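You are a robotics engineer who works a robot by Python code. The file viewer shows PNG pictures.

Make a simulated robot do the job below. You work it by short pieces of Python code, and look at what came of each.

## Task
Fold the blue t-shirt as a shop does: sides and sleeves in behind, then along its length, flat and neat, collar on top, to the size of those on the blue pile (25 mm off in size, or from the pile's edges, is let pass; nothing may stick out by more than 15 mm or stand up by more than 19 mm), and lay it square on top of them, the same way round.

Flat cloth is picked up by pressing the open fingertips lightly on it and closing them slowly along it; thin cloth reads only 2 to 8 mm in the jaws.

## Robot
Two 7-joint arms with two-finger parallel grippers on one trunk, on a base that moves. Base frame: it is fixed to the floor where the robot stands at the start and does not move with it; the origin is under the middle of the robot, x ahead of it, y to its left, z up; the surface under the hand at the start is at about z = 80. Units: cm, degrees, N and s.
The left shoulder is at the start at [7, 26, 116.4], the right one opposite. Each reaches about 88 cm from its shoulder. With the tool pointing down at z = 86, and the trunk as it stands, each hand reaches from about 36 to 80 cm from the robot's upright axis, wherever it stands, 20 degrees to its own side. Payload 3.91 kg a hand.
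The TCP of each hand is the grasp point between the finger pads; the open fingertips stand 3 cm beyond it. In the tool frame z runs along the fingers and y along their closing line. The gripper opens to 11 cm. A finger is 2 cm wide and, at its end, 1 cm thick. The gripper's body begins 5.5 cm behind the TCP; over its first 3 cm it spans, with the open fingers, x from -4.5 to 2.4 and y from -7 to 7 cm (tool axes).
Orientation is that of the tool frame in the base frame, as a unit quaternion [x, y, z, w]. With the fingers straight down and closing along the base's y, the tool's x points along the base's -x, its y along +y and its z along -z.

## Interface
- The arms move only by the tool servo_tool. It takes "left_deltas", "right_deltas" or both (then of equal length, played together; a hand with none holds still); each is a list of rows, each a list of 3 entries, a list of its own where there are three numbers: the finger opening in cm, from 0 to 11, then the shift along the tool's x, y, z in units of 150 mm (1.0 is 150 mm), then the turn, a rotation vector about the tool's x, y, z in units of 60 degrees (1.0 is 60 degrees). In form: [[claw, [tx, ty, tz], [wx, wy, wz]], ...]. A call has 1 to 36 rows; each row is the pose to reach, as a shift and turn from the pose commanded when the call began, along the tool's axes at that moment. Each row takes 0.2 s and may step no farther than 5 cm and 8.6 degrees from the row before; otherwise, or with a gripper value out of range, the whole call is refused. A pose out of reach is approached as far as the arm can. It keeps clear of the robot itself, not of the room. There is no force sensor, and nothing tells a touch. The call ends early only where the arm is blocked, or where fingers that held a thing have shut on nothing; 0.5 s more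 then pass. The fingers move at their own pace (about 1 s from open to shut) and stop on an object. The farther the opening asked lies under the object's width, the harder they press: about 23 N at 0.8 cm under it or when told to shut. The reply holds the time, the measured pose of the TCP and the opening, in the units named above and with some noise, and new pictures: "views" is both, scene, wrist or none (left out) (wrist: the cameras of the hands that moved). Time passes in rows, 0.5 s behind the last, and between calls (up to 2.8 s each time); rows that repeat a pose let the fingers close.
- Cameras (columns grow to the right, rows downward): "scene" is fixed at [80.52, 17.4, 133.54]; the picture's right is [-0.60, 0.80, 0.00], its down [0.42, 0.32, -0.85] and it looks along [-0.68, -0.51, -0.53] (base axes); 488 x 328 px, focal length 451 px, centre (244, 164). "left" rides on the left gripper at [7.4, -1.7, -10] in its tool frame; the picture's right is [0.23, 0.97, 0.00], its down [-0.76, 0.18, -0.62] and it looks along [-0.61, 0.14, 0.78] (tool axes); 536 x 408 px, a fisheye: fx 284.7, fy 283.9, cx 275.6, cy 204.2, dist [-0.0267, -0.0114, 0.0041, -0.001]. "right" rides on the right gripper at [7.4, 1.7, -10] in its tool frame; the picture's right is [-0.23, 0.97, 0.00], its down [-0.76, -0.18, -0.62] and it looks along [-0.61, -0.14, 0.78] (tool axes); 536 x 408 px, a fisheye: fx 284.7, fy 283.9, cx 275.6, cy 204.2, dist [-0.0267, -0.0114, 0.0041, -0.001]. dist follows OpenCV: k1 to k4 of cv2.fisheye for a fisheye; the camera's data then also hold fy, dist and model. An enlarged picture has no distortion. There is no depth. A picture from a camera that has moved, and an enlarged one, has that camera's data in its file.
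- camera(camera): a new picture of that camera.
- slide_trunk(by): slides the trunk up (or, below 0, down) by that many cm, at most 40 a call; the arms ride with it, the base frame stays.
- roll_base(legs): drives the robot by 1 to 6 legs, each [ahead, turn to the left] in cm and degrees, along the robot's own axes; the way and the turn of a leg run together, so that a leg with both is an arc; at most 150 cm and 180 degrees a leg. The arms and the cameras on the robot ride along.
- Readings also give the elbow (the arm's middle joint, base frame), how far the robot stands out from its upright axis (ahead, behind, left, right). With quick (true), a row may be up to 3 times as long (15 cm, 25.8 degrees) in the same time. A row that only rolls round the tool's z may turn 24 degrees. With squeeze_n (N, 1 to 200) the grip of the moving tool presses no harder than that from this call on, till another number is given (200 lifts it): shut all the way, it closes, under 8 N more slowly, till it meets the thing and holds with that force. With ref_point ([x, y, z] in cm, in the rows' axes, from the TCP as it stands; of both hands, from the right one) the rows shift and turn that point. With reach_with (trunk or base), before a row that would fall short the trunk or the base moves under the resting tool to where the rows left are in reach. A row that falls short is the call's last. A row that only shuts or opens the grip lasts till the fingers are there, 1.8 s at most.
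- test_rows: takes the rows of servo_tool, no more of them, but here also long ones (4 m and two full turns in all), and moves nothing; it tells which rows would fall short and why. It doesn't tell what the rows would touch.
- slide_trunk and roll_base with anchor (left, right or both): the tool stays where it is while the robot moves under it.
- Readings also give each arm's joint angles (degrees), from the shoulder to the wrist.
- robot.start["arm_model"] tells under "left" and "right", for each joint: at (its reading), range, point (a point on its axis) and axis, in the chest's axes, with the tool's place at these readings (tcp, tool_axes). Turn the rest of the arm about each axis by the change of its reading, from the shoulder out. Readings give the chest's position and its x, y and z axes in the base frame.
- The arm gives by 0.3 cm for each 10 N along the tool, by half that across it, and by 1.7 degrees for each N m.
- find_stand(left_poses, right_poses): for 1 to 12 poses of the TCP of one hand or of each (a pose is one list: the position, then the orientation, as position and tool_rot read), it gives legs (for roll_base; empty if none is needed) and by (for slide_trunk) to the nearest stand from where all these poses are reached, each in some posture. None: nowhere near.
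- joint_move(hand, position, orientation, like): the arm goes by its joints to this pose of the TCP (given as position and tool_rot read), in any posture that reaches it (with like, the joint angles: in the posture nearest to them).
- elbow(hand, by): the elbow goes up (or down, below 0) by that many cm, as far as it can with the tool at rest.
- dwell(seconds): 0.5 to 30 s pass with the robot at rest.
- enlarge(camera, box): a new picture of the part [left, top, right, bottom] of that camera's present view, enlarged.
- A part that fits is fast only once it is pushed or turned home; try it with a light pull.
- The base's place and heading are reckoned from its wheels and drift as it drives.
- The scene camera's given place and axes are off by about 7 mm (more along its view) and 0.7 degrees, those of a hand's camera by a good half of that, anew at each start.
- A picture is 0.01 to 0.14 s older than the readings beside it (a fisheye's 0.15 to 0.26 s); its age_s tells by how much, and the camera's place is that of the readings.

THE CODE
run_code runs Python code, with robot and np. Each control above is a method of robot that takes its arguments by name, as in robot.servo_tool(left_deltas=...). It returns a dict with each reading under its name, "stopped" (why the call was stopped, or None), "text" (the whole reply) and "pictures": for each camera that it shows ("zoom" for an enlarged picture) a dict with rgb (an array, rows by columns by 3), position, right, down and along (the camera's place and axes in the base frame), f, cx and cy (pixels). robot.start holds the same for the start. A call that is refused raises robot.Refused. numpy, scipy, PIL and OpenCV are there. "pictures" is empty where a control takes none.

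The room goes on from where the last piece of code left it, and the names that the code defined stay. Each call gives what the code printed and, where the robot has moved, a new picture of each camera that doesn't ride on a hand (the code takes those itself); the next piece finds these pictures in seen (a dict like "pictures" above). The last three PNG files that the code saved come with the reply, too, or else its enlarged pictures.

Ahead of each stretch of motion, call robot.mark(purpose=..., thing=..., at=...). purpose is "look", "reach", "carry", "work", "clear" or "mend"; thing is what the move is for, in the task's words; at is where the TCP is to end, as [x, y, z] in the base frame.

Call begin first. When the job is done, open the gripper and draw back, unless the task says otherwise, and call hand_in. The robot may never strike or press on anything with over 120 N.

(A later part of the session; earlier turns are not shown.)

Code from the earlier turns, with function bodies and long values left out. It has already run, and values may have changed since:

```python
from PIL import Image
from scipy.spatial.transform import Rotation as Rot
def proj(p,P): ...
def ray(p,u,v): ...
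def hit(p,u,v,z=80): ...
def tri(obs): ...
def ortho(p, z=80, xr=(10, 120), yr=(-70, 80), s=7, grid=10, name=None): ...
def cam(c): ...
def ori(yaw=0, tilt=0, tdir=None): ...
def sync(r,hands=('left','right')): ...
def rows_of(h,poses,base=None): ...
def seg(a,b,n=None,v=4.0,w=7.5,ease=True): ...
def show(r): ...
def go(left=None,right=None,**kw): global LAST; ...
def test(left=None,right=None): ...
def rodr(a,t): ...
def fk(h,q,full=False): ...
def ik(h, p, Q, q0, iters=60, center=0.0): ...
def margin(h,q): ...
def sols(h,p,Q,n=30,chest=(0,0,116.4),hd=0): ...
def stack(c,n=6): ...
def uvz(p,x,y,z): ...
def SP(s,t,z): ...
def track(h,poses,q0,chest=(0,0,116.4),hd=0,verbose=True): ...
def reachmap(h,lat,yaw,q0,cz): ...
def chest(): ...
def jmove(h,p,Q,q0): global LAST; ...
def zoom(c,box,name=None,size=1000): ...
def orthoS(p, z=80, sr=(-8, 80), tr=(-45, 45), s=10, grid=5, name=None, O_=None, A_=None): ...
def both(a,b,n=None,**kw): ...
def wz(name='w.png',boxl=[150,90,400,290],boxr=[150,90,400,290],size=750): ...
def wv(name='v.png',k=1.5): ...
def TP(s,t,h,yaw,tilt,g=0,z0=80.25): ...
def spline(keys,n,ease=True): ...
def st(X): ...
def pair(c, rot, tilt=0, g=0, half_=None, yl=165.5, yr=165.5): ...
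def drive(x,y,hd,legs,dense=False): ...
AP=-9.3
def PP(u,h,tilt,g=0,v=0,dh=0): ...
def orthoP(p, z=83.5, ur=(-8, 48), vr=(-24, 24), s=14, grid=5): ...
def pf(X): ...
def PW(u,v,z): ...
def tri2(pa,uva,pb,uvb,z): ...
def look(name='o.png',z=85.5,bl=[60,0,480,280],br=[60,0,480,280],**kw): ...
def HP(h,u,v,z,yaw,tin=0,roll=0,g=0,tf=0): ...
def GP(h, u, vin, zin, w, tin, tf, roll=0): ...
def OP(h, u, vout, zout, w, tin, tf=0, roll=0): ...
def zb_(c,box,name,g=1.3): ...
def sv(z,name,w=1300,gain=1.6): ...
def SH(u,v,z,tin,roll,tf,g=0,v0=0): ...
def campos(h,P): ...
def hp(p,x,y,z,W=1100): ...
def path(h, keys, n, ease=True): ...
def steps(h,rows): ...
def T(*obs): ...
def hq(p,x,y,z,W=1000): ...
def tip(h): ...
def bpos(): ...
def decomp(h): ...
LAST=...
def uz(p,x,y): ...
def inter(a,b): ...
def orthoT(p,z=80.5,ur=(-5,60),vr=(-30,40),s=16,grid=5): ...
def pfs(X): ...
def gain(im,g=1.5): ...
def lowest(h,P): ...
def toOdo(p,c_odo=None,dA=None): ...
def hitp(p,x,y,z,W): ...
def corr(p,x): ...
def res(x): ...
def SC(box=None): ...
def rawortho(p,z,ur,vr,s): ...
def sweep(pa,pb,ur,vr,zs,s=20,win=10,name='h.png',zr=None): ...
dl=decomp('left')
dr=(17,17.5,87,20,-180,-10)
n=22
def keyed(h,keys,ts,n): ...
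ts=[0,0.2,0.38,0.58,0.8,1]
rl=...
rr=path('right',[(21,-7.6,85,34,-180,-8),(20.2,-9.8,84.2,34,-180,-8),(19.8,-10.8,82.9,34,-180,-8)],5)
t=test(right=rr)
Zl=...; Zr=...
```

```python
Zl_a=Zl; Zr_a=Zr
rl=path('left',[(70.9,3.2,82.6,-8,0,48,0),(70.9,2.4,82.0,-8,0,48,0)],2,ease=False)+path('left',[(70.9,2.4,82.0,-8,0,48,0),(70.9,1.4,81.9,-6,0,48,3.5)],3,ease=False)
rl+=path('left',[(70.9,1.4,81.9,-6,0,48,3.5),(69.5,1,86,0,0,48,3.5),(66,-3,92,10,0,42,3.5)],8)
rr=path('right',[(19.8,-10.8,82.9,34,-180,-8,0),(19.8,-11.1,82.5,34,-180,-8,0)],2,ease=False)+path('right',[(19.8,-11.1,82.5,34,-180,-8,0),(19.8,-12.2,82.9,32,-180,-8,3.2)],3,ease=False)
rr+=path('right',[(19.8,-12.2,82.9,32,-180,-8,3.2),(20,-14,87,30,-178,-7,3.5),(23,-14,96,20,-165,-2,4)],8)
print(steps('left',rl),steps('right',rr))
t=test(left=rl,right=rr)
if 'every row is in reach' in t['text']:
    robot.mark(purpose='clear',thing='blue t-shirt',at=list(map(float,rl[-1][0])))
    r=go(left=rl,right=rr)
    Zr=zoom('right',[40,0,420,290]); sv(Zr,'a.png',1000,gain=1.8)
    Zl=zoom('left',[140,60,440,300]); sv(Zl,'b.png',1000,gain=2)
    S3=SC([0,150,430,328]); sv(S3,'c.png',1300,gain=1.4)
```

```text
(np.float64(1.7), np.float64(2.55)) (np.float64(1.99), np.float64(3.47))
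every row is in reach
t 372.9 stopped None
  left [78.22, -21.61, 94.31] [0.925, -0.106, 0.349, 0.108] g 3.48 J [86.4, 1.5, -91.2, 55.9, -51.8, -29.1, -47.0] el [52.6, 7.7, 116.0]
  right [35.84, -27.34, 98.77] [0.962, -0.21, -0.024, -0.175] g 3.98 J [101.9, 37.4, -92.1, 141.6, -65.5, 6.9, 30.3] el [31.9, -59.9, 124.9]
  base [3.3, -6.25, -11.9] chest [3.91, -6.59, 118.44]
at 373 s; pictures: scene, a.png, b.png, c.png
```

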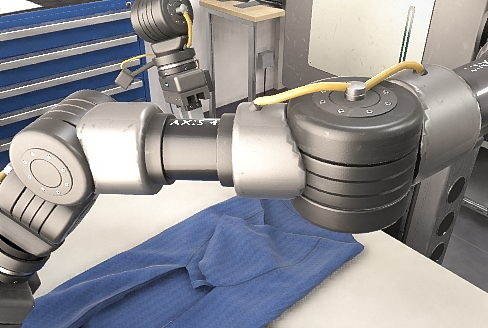

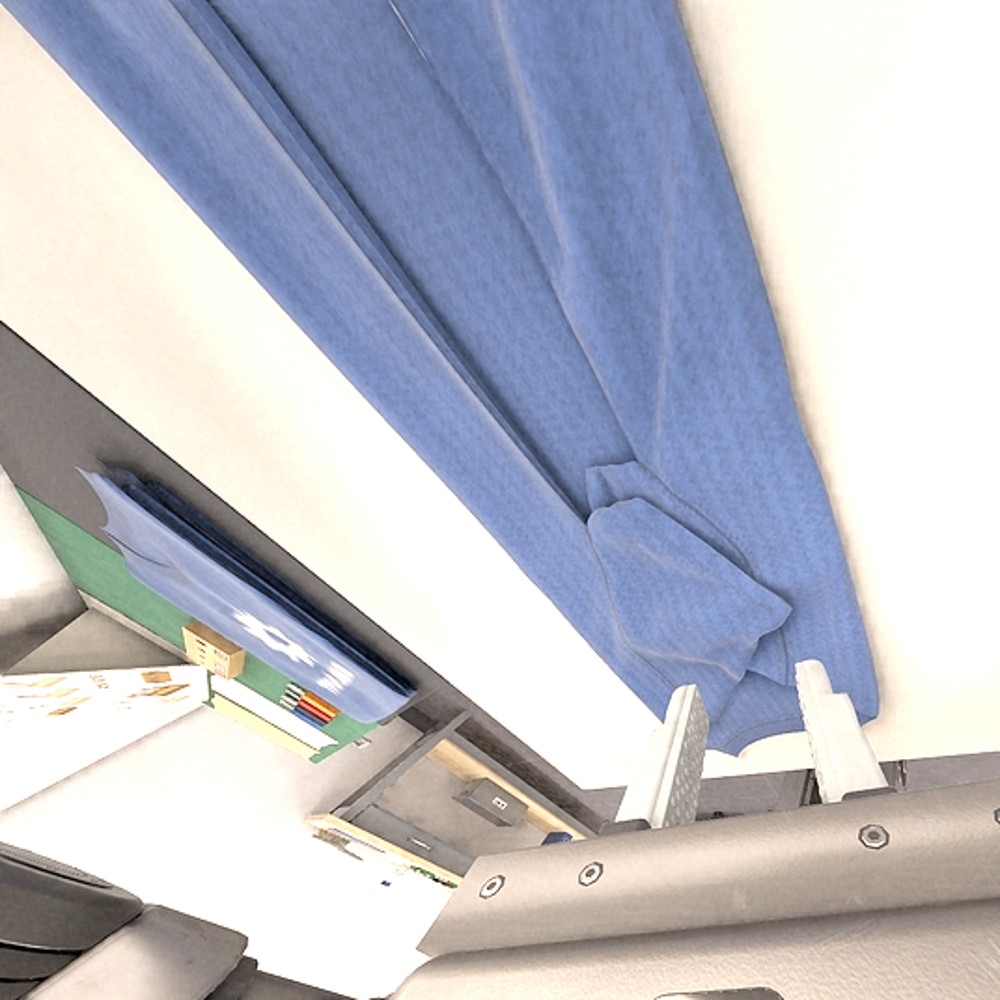

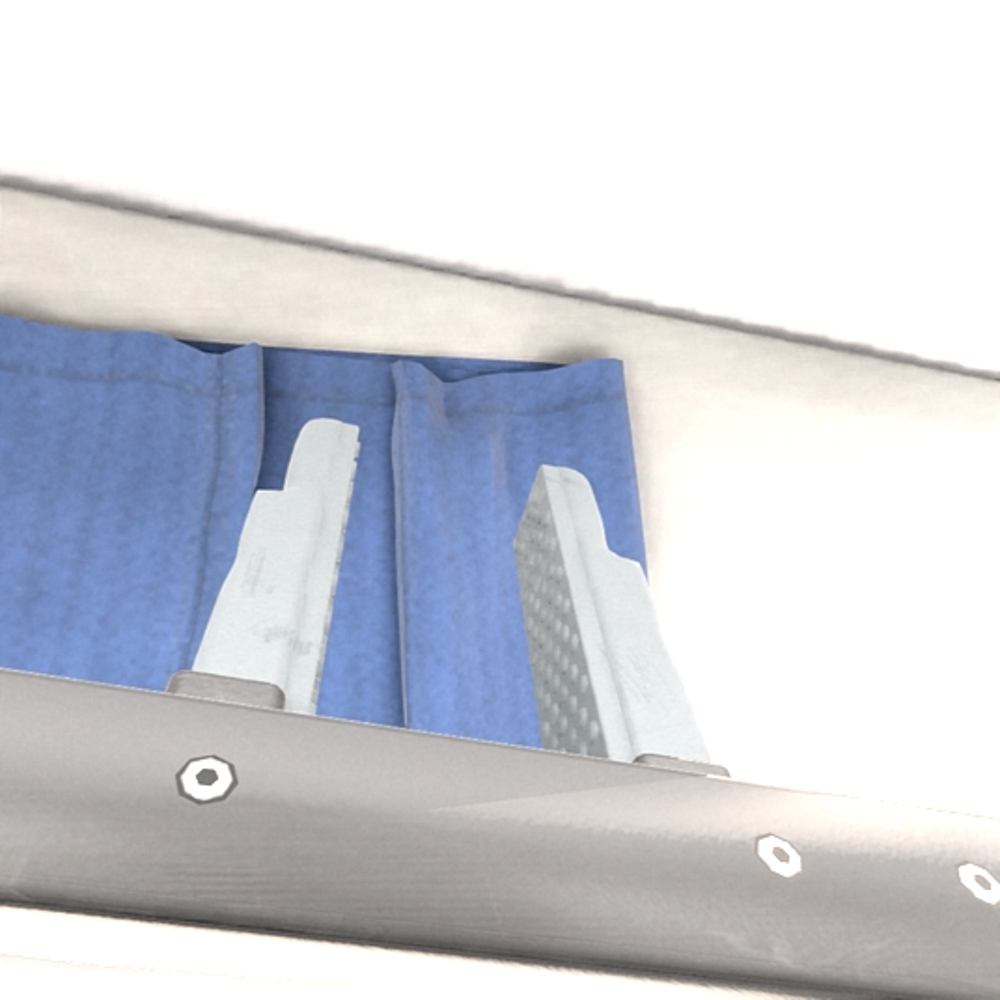

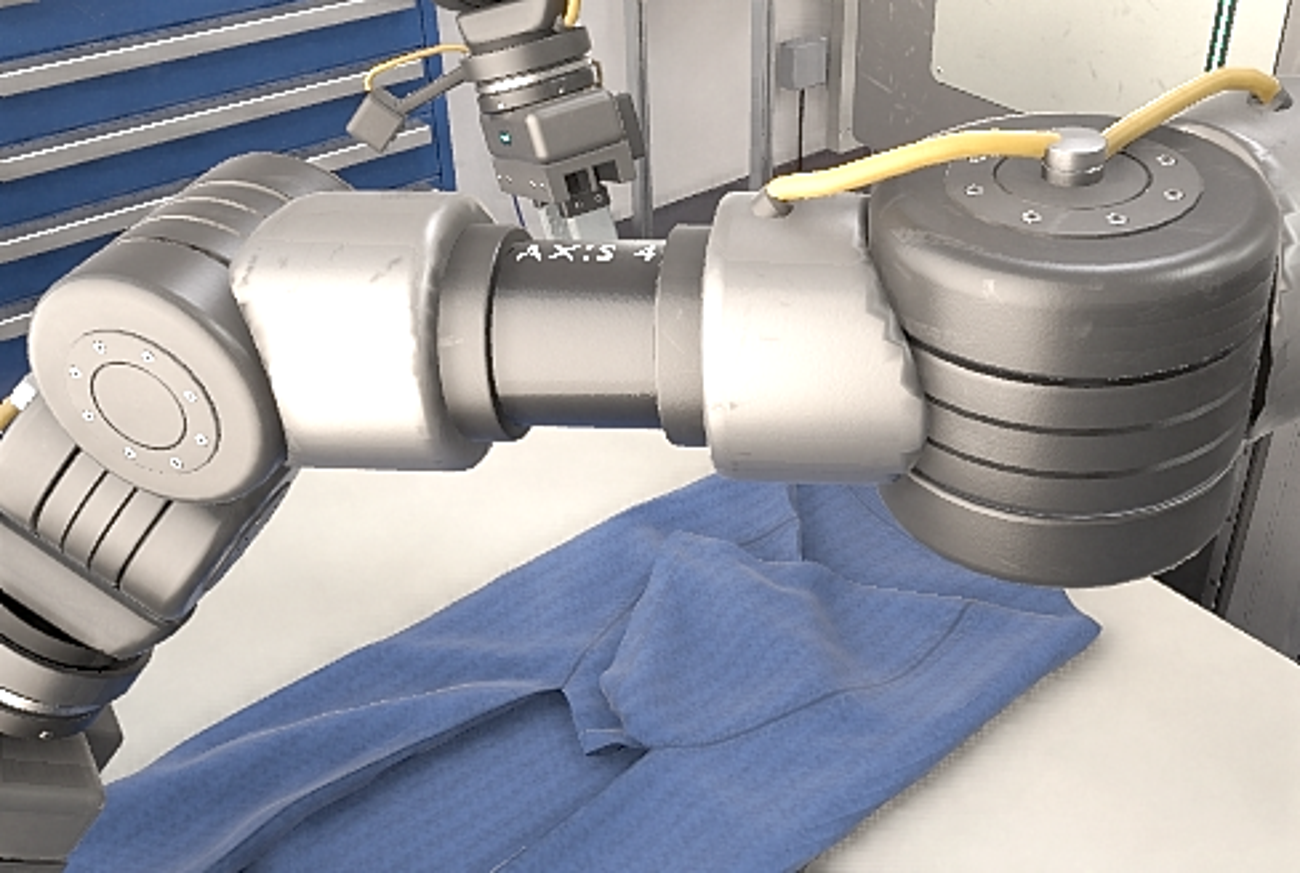

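```python
print(decomp('left'),decomp('right'),bpos())
print(LAST['text'])
Zl=cam('left');Zr=cam('right');S3=SC()
Image.fromarray(np.hstack([gain(Zl['rgb'],1.5),gain(Zr['rgb'],1.5)])).resize((1608,612),Image.LANCZOS).save('a.png')
sv(S3,'b.png',1200,1.4)
```

```text
(np.float64(66.0), np.float64(-3.0), np.float64(92.0), np.float64(10.0), np.float64(0.0), np.float64(42.0)) (np.float64(23.0), np.float64(-14.0), np.float64(96.0), np.float64(20.0), np.float64(-165.0), np.float64(-2.0)) [-12.5   0.4  -2.6]
clock: 372.9
left_position: [78.22, -21.61, 94.31]
left_tool_rot: [0.925, -0.106, 0.349, 0.108]
left_grip_width: 3.48
left_joint angles: [86.4, 1.5, -91.2, 55.9, -51.8, -29.1, -47.0]
left_elbow: [52.6, 7.7, 116.0]
right_position: [35.84, -27.34, 98.77]
right_tool_rot: [0.962, -0.21, -0.024, -0.175]
right_grip_width: 3.98
right_joint angles: [101.9, 37.4, -92.1, 141.6, -65.5, 6.9, 30.3]
right_elbow: [31.9, -59.9, 124.9]
left joints allow a turn about the tool's z of: [160.0, -300.0]
right joints allow a turn about the tool's z of: [140.0, -200.0]
trunk travel left (down, up): [-69.5, 24.5]
robot x, y, heading: [3.3, -6.25, -11.9]
stands out: [79.0, 28.0, 32.0, 53.0]
chest position: [3.91, -6.59, 118.44]
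chest axes: [[0.9792, -0.2031, -0.0004], [0.2031, 0.9792, 0.0002], [0.0004, -0.0003, 1.0]]
at 373 s; pictures: a.png, b.png
```

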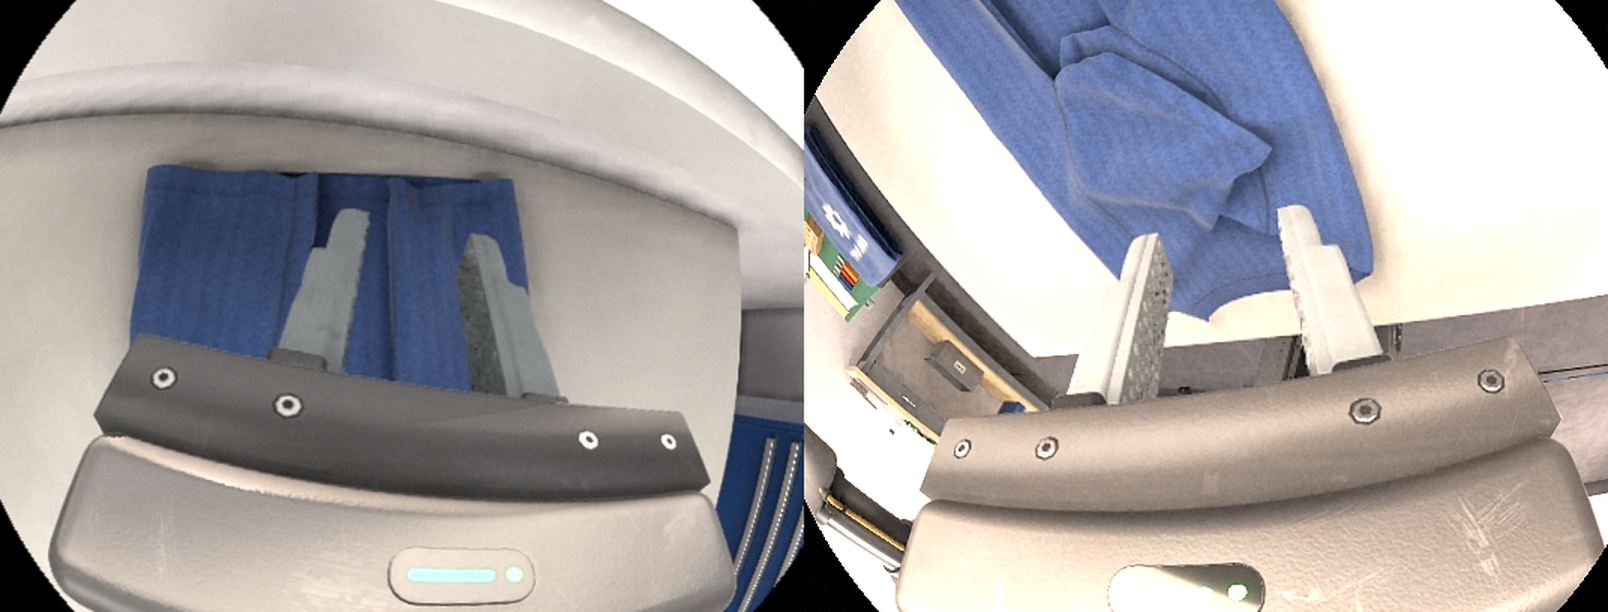

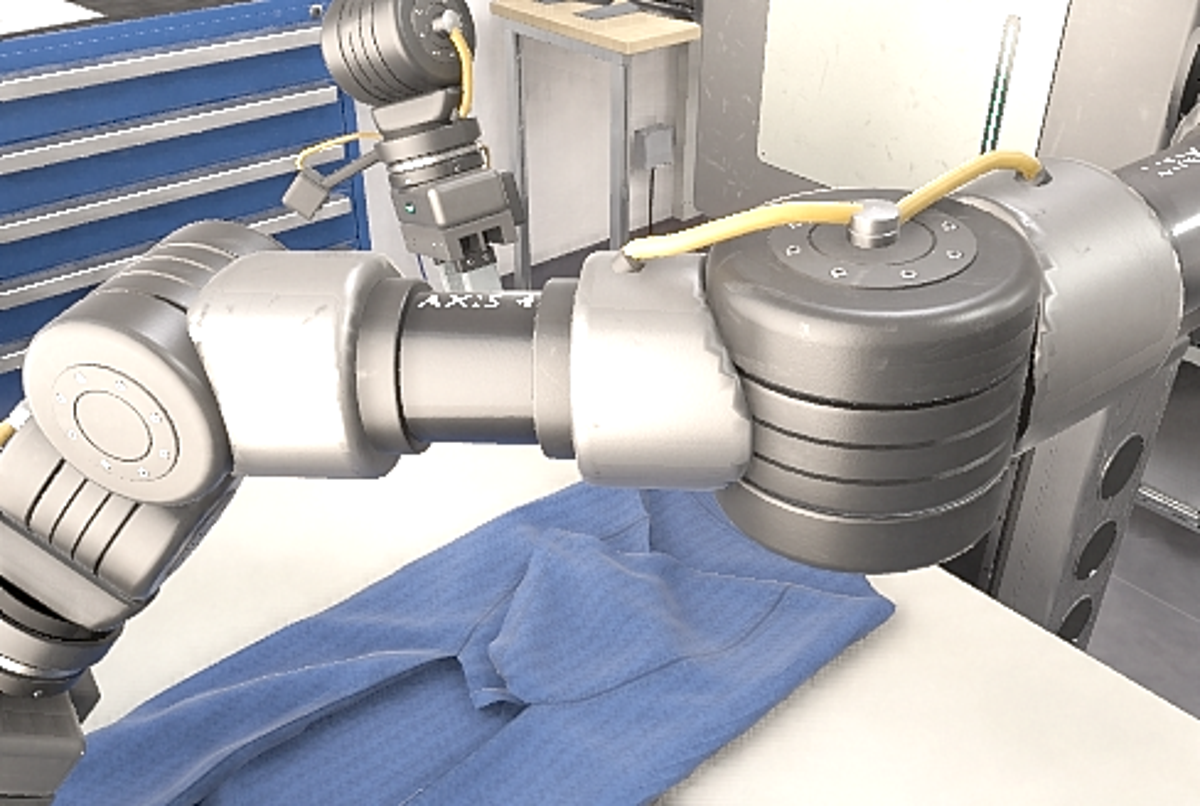

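```python
A=gain(orthoP(Zl,z=80.5,ur=(50,78),vr=(-22,18),s=22,grid=2),1.7)
Image.fromarray(A).save('a.png')
B=gain(orthoP(Zr,z=80.7,ur=(-3,55),vr=(-22,18),s=18,grid=5),1.2)
C=gain(orthoP(S3,z=80.7,ur=(-3,55),vr=(-22,18),s=18,grid=5),1.2)
Image.fromarray(np.hstack([B,C])).save('b.png')
```

```text
at 373 s; pictures: a.png, b.png
```

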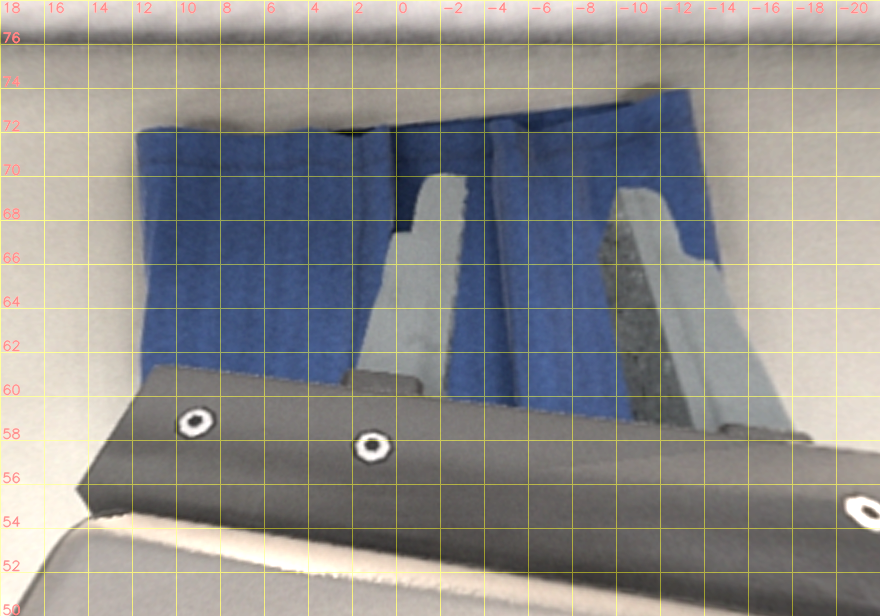

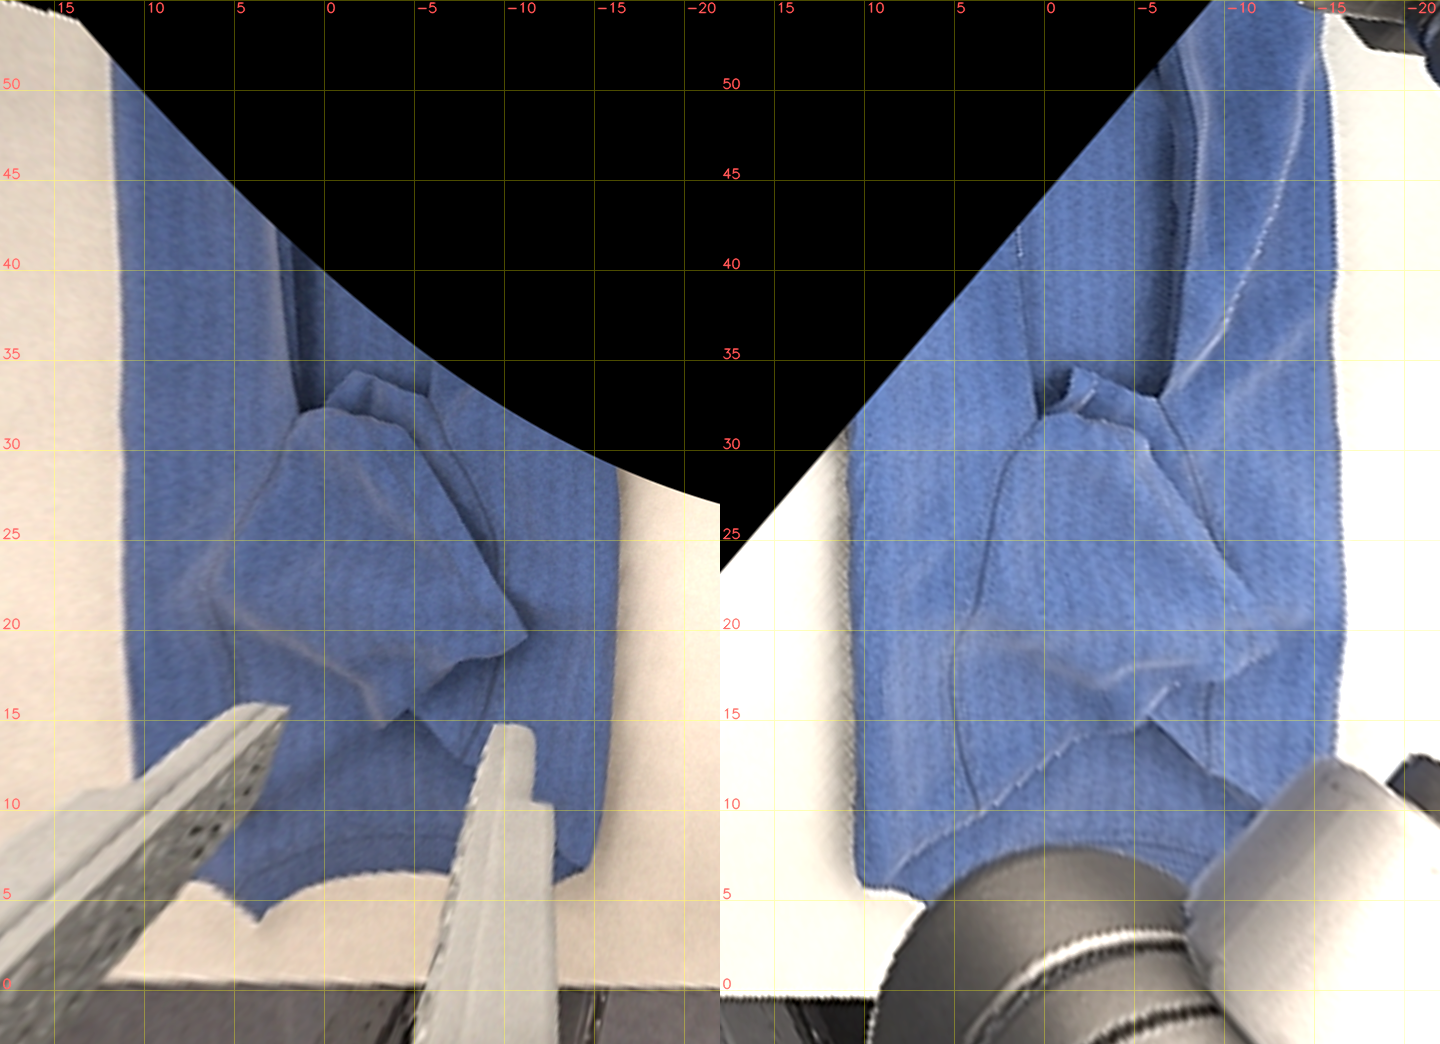

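```python
def CH(ub,z=118.4,vb=0.4,hd=-2.6):
    p=PW(ub+0.65,vb-0.2,z); return p,hd+AP
def simtrack(h,q0,stages,verbose=True):
    # stages: list of (keys, chestfun args start, end, n)
    q=np.array(q0,float)
    for name,keys,c0,c1,n in stages:
        P=path(h,keys,n); worst=0; mm=99
        for i,p in enumerate(P):
            t=(i+1)/n; c,hd=CH(*(np.array(c0)*(1-t)+np.array(c1)*t))
            Z=Rot.from_euler('z',-hd,degrees=True)
            q,e=ik(h,Z.apply(p[0]-c),Z*p[1],q,center=0.3,iters=40); worst=max(worst,e); mm=min(mm,margin(h,q))
        pts=fk(h,q,True)[2]
        W=np.array([pf(c+Z.inv().apply(x)) for x in pts[[3,5]]])
        if verbose: print(' ',h[0],name,q.round(0),'minmargin',round(mm),'err',round(worst,1),'el',W[0],'wr',W[1])
    return q
qL=LAST['left_joint angles'];qR=LAST['right_joint angles']
for zc in (118.4,):
  for h,q0,v1,v2,v3,d0 in (('left',qL,4.5,7.5,8.5,(42,-2,92,10,0,42)),('right',qR,-10.3,-9.5,-13.5,(-1,-13,96,20,-165,-2))):
    st=[('tips',[d0,(5.5,v1,80.2,6,-90,0)],(-36,zc),(-36,zc),14),
        ('drag',[(5.5,v1,80.2,6,-90,0),(-5.5,v1,81,6,-90,-5)],(-36,zc),(-36,zc),5),
        ('up',[(-5.5,v1,81,6,-90,-5),(20,v2,95,6,-90,0)],(-36,zc),(-36,zc),8),
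        ('hem',[(44,v2,95,6,-90,0),(59,v2,80.3,5,-90,0)],(-12,zc),(-12,zc),8),
        ('lift',[(59,v2,80.3,5,-90,0),(45,v2,99,5,-90,25)],(-12,zc),(-12,zc),8),
        ('lay',[(9,v2,99,5,-90,25),(-1,v2,83,5,-90,70)],(-48,zc),(-48,zc),8),
        ('sand',[(-1,v2,83,5,-90,70),(-5,v3,80,0,-90,95),(-1.5,v3,80,0,-90,95)],(-48,zc),(-48,zc),8),
        ('hang',[(-1.5,v3,80,0,-90,95),(10,v3,105,0,-90,50),(15,v3,122,0,-90,20)],(-48,zc),(-48,zc),12)]
    simtrack(h,q0,st)
```

```text
l tips [  91.   12. -111.  116.  -65.  -10.  104.] minmargin 19 err 0.0 el [ 10.6  28.9 117.8] wr [  5.5   6.8 102.1]
  l drag [  91.    6. -113.  132.  -64.  -14.  125.] minmargin 12 err 0.0 el [ 10.8  25.  118. ] wr [ -3.6   6.8 102.8]
  l up [ 110.   15. -112.   93.  -66.   19.   82.] minmargin 14 err 0.0 el [  8.6  31.1 130. ] wr [ 20.    9.8 116.9]
  l hem [  88.  -10. -147.   27.  -47.   49.   61.] minmargin 0 err 0.1 el [ 33.3  16.  114.6] wr [ 58.9   9.5 102.2]
  l lift [ 116.   16. -111.  113.  -66.   -8.   97.] minmargin 16 err 0.0 el [ 31.   32.  133.7] wr [ 35.7   9.4 118.9]
  l lay [  98.  -17. -144.  127.  -83.  -59.  161.] minmargin 1 err 8.6 el [ -4.1  11.7 120.7] wr [-14.3   9.7  97.4]
  l sand [  93.  -21. -144.  115.  -83.  -52.  161.] minmargin 1 err 18.6 el [ -5.    9.3 117.9] wr [-13.3   5.5  94.1]
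  l hang [ 139.    5. -121.   74.  -72.   35.   69.] minmargin 1 err 15.0 el [-13.3  25.1 146.2] wr [  7.5   8.5 142.7]
  r tips [  91.   16. -111.  116.  -65.   -9.   95.] minmargin 4 err 0.0 el [  7.3 -35.3 117.7] wr [  5.5 -12.6 102.1]
  r drag [  91.   12. -114.  134.  -64.  -13.  116.] minmargin 10 err 0.0 el [  7.8 -32.7 118. ] wr [ -3.6 -12.6 102.8]
  r up [ 110.   10. -113.   88.  -66.   21.   77.] minmargin 13 err 0.0 el [  6.2 -31.7 129.9] wr [ 20.  -11.8 116.9]
  r hem [  89.  -12. -145.   28.  -45.   49.   62.] minmargin 2 err 1.9 el [ 31.4 -17.9 115. ] wr [ 57.2 -11.8 102.4]
  r lift [ 114.   14. -110.  109.  -65.   -7.   91.] minmargin 9 err 0.1 el [ 28.6 -34.  132.9] wr [ 35.7 -11.4 118.9]
  r lay [ 100.  -22. -145.  126.  -81.  -57.  163.] minmargin 1 err 8.0 el [ -6.6 -11.8 121.9] wr [-15.7 -10.2  97.9]
  r sand [  97.  -22. -145.  118.  -81.  -51.  163.] minmargin 1 err 18.7 el [ -6.4 -11.8 119.9] wr [-14.1  -8.3  95.6]
  r hang [ 138.    5. -121.   71.  -71.   36.   63.] minmargin 1 err 15.2 el [-15.1 -27.8 145.6] wr [  7.5 -13.5 142.7]
at 373 s; pictures: none, as the robot has not moved
```

```python
for ub,zc,tn in ((-56,118.4,15),(-62,118.4,15),(-68,118.4,10),(-56,108,15),(-62,108,10),(-56,100,15)):
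  print(ub,zc,tn)
  for h,q0,v2,v3 in (('left',[116,16,-111,113,-66,-8,97],7.5,8.5),):
    st=[('lift',[(45,v2,99,5,-90,25),(45,v2,99,5,-90,25.1)],(-12,zc),(-12,zc),2),
        ('lay',[(45+12+ub,v2,99,5,-90,25),(-1,v2,83,tn,-90,70)],(ub,zc),(ub,zc),8),
        ('back',[(-1,v2,83,tn,-90,70),(-7,v3,80,tn,-90,90)],(ub,zc),(ub,zc),8),
        ('sand',[(-7,v3,80,tn,-90,90),(-1.5,v3,80,tn,-90,90)],(ub,zc),(ub,zc),4),
        ('hang',[(-1.5,v3,80,tn,-90,90),(6,v3,105,tn,-90,60),(10,v3,122,tn,-90,40)],(ub,zc),(ub,zc),12)]
    simtrack(h,q0,st)
```

```text
-56 118.4 15
  l lift [ 116.   16. -111.  113.  -66.   -8.   97.] minmargin 18 err 0.0 el [ 31.   32.  133.7] wr [ 35.7   9.4 118.8]
  l lay [  81.   10. -130.  117.  -65.  -97.  104.] minmargin 8 err 0.1 el [-10.2  28.8 110.4] wr [-21.   13.2  90.3]
  l back [  73.    6. -141.  113.  -47. -115.   92.] minmargin 0 err 3.8 el [-11.7  26.  105. ] wr [-26.3  13.2  83.1]
  l sand [  73.    4. -141.  103.  -57. -115.  105.] minmargin 0 err 3.3 el [-11.7  25.3 104.8] wr [-22.2  13.5  81.2]
  l hang [ 130.   24. -102.   95.  -65.    3.   73.] minmargin 0 err 0.1 el [-18.7  37.1 140.9] wr [ -3.7  14.2 138.3]
-62 118.4 15
  l lift [ 116.   16. -111.  113.  -66.   -8.   97.] minmargin 18 err 0.0 el [ 31.   32.  133.7] wr [ 35.7   9.4 118.8]
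  l lay [ 30.  27. -74. 109.  44. -50. -59.] minmargin 16 err 0.0 el [-34.1  39.5  88.6] wr [-21.   13.2  90.3]
  l back [  3.  19. -53. 103.  41.  -9. -80.] minmargin 35 err 0.0 el [-48.9  35.4  81.9] wr [-28.3  14.2  80. ]
  l sand [ 10.  18. -53.  95.  38. -10. -74.] minmargin 41 err 0.0 el [-44.4  34.6  82.5] wr [-22.8  14.2  80. ]
  l hang [  71.  -16.    5.   87.   -7. -113.  -78.] minmargin 2 err 1.9 el [-18.2  14.2 109.4] wr [ -3.5  14.  136.7]
-68 118.4 10
  l lift [ 116.   16. -111.  113.  -66.   -8.   97.] minmargin 18 err 0.0 el [ 31.   32.  133.7] wr [ 35.7   9.4 118.8]
  l lay [ 44.  25. -84.  98.  42. -55. -44.] minmargin 16 err 0.0 el [-33.8  38.   92.9] wr [-21.4  11.3  90.4]
  l back [ 10.  14. -53.  94.  43. -11. -77.] minmargin 37 err 0.0 el [-50.3  32.3  82.1] wr [-28.7  12.3  80. ]
  l sand [ 18.  13. -53.  84.  41. -11. -70.] minmargin 36 err 0.0 el [-45.7  31.4  83.4] wr [-23.2  12.3  80. ]
  l hang [  79.  -11.   -4.   69.    9. -107.  -86.] minmargin 8 err 0.0 el [-22.6  16.8 114.2] wr [ -3.9  12.3 138.6]
-56 108 15
  l lift [ 129.   17. -110.  110.  -67.    7.   95.] minmargin 17 err 0.0 el [ 26.7  32.5 130.5] wr [ 35.7   9.4 118.8]
  l lay [ 73.  29. -96. 132. -55. -92.  61.] minmargin 7 err 1.9 el [-13.5  39.8  97.5] wr [-21.   13.2  90.3]
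  l back [  60.   26.  -95.  135.  -77. -111.   73.] minmargin 4 err 4.4 el [-16.   38.3  90.2] wr [-26.5  14.9  84.9]
  l sand [  89.    9. -140.  123.  -41. -111.   87.] minmargin 1 err 4.1 el [ -9.4  28.  104.9] wr [-21.8  14.   81.8]
  l hang [  78.  -15.   -1.   91.    4. -113.  -81.] minmargin 1 err 6.9 el [-11.4  14.3 103.2] wr [ -2.6  13.3 133. ]
-62 108 10
  l lift [ 129.   17. -110.  110.  -67.    7.   95.] minmargin 17 err 0.0 el [ 26.7  32.5 130.5] wr [ 35.7   9.4 118.8]
  l lay [ 106.  -10. -146.  119.  -82.  -70.  151.] minmargin 1 err 0.6 el [-17.5  15.7 115.9] wr [-20.9  11.5  90.8]
  l back [  90.    4. -147.  121.  -23. -115.   77.] minmargin 0 err 2.5 el [-15.3  25.4 105.3] wr [-28.2  12.4  80.7]
  l sand [  82.   12. -128.  111.  -61. -111.   96.] minmargin 0 err 0.2 el [-16.1  29.7 100.8] wr [-23.2  12.3  80. ]
  l hang [  88.  -14.    3.   70.   -8. -111.  -73.] minmargin 4 err 3.3 el [-16.7  15.5 109.5] wr [ -2.8  12.  137.1]
-56 100 15
  l lift [ 138.   16. -109.  103.  -68.   18.   90.] minmargin 16 err 0.0 el [ 23.   32.2 126.8] wr [ 35.7   9.4 118.8]
  l lay [ 125.  -17. -146.  138.  -79.  -64.  162.] minmargin 1 err 2.0 el [-17.   11.7 118.2] wr [-19.7  12.5  92.3]
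  l back [ 121.  -17. -146.  141.  -82.  -68.  162.] minmargin 1 err 11.3 el [-16.   11.6 116.4] wr [-21.   13.5  91.3]
  l sand [ 120.  -17. -146.  134.  -82.  -65.  162.] minmargin 1 err 10.8 el [-15.6  11.6 115.5] wr [-18.6  11.5  90.1]
  l hang [ 147.   10. -112.   60.  -70.   32.   56.] minmargin 1 err 7.3 el [-25.3  28.7 130.9] wr [ -3.7  14.2 138.3]
at 373 s; pictures: none, as the robot has not moved
```

```python
# where is the column's front?  project candidate lines into the scene picture
im=Image.fromarray(gain(S3['rgb'],1.0)).resize((1464,984),Image.BICUBIC)
from PIL import ImageDraw
d=ImageDraw.Draw(im)
for uu in (-1,-6,-11,-16,-21):
    for vv in (-6,6):
        a=np.array(proj(S3,PW(uu,vv,60)))*3;b=np.array(proj(S3,PW(uu,vv,100)))*3;c=np.array(proj(S3,PW(uu,vv,80)))*3
        d.line([tuple(a),tuple(b)],fill=(255,0,0) if vv>0 else (0,200,0)); d.text(tuple(c),str(uu),fill=(255,255,0))
im.save('a.png')
```

```text
at 373 s; pictures: a.png
```

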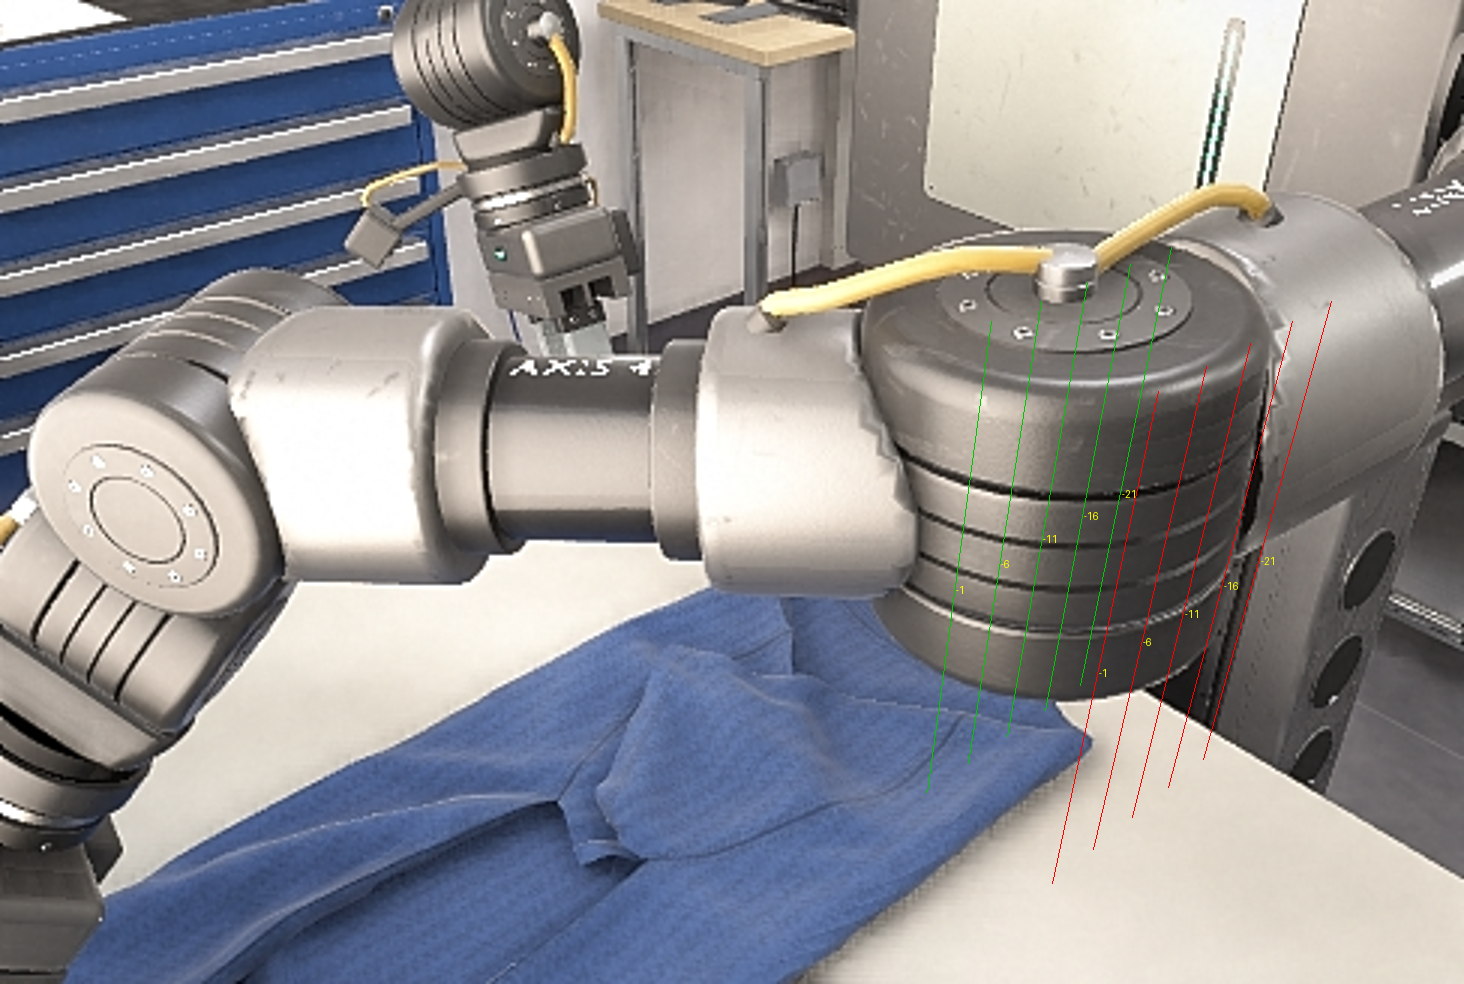

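```python
robot.mark(purpose='reach',thing='blue t-shirt (collar tips)',at=list(map(float,PW(6,5,83.2))))
r=robot.roll_base(legs=[[-23,0]]); LAST=r; sync(r); show(r)
dl=decomp('left'); dr=decomp('right'); print(dl,dr,bpos())
if dr[4]>0: dr=dr[:4]+(dr[4]-360,)+dr[5:]
rl=path('left',[dl+(3.5,),(22,5,92,9,-45,20,3.4),(6.3,5.2,86.5,7,-90,0,3.2)],18)
rr=path('right',[dr+(4,),(3,-12.5,92,13,-128,-1,3.6),(7,-10.8,86.5,7,-90,0,3.2)],18)
print(steps('left',rl),steps('right',rr))
t=test(left=rl,right=rr)
if 'every row is in reach' in t['text']:
    r=go(left=rl,right=rr)
    Zl,Zr=wv()
    A=gain(orthoP(Zl,z=80.4,ur=(-6,24),vr=(-20,16),s=22,grid=2),1.3)
    B=gain(orthoP(Zr,z=80.4,ur=(-6,24),vr=(-20,16),s=22,grid=2),1.3)
    Image.fromarray(np.hstack([A,B])).save('a.png')
```

```text
t 374.8 stopped None
  left [55.28, -16.8, 94.16] [0.925, -0.107, 0.348, 0.109] g 3.48 J [86.4, 1.5, -91.3, 55.9, -51.7, -29.1, -47.0] el [29.6, 12.6, 116.0]
  right [12.84, -22.45, 98.71] [0.962, -0.211, -0.024, -0.172] g 3.98 J [102.1, 37.1, -92.1, 141.7, -65.7, 6.8, 30.6] el [8.8, -54.9, 125.0]
  base [-19.09, -1.73, -11.8] chest [-18.99, -1.66, 118.43]
(np.float64(42.5), np.float64(-2.1), np.float64(92.0), np.float64(9.92), np.float64(0.1), np.float64(41.83)) (np.float64(-0.5), np.float64(-13.0), np.float64(95.9), np.float64(19.93), np.float64(-164.87), np.float64(-1.77)) [-35.3   1.3  -2.5]
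(np.float64(2.47), np.float64(6.71)) (np.float64(0.83), np.float64(4.82))
every row is in reach
t 379.1 stopped None
  left [22.54, -4.22, 89.57] [0.76, 0.647, -0.046, 0.04] g 3.18 J [96.7, 13.0, -104.6, 118.9, -68.8, -2.6, 107.4] el [30.7, 20.2, 122.0]
  right [20.46, -20.75, 89.58] [-0.646, 0.761, 0.039, 0.046] g 3.1 J [96.7, 20.6, -105.2, 119.8, -68.9, -1.5, 95.6] el [15.7, -46.2, 121.9]
  base [-19.11, -1.73, -11.8] chest [-19.17, -1.6, 118.41]
at 379 s; pictures: scene, v.png, a.png
```

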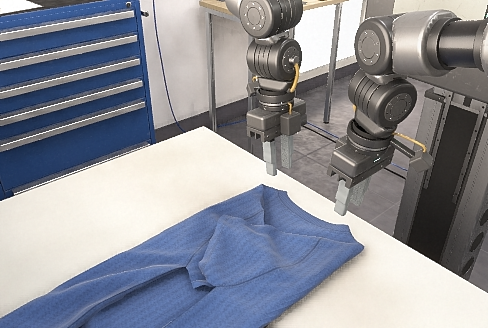

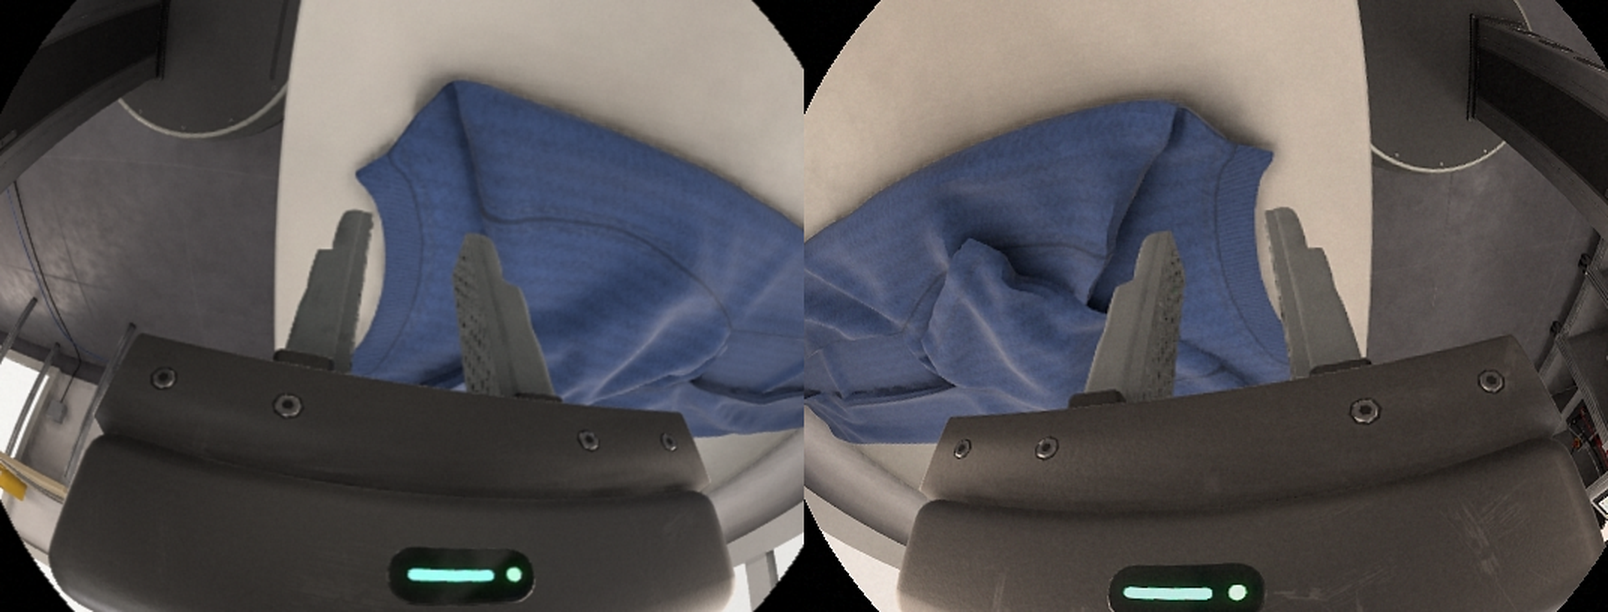

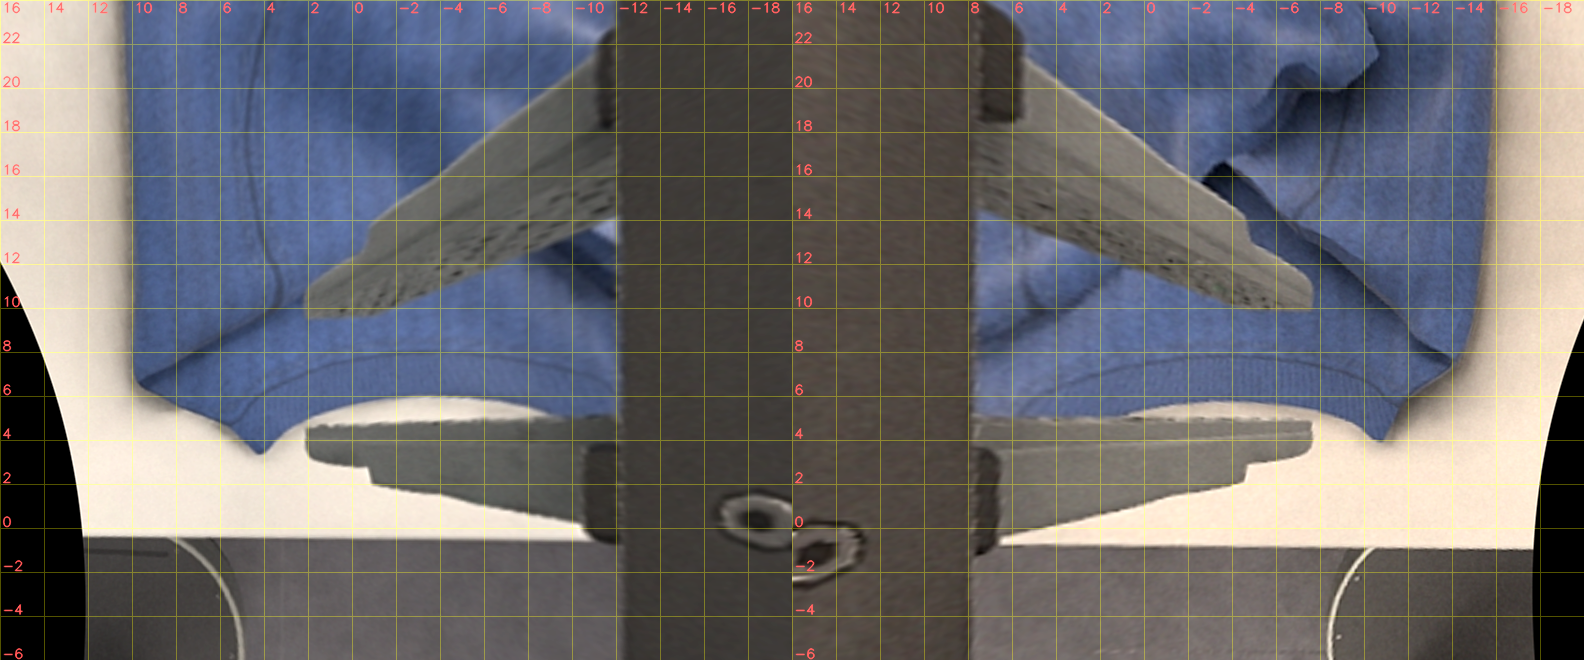

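```python
S4=SC([130,160,380,328]); sv(S4,'a.png',1400,1.3)
Zl1=zoom('left',[200,30,536,300]); Zr1=zoom('right',[0,30,336,300])
Image.fromarray(np.hstack([np.array(Image.fromarray(gain(z['rgb'],1.6)).resize((900,int(900*z['rgb'].shape[0]/z['rgb'].shape[1])),Image.BICUBIC)) for z in (Zl1,Zr1)])).save('b.png')
H,Q=sweep(S4,Zl1,(4,40),(-18,12),np.arange(80,85.1,0.15),s=20,win=10,zr=(80,85))
```

```text
at 379 s; pictures: a.png, b.png, h.png
```

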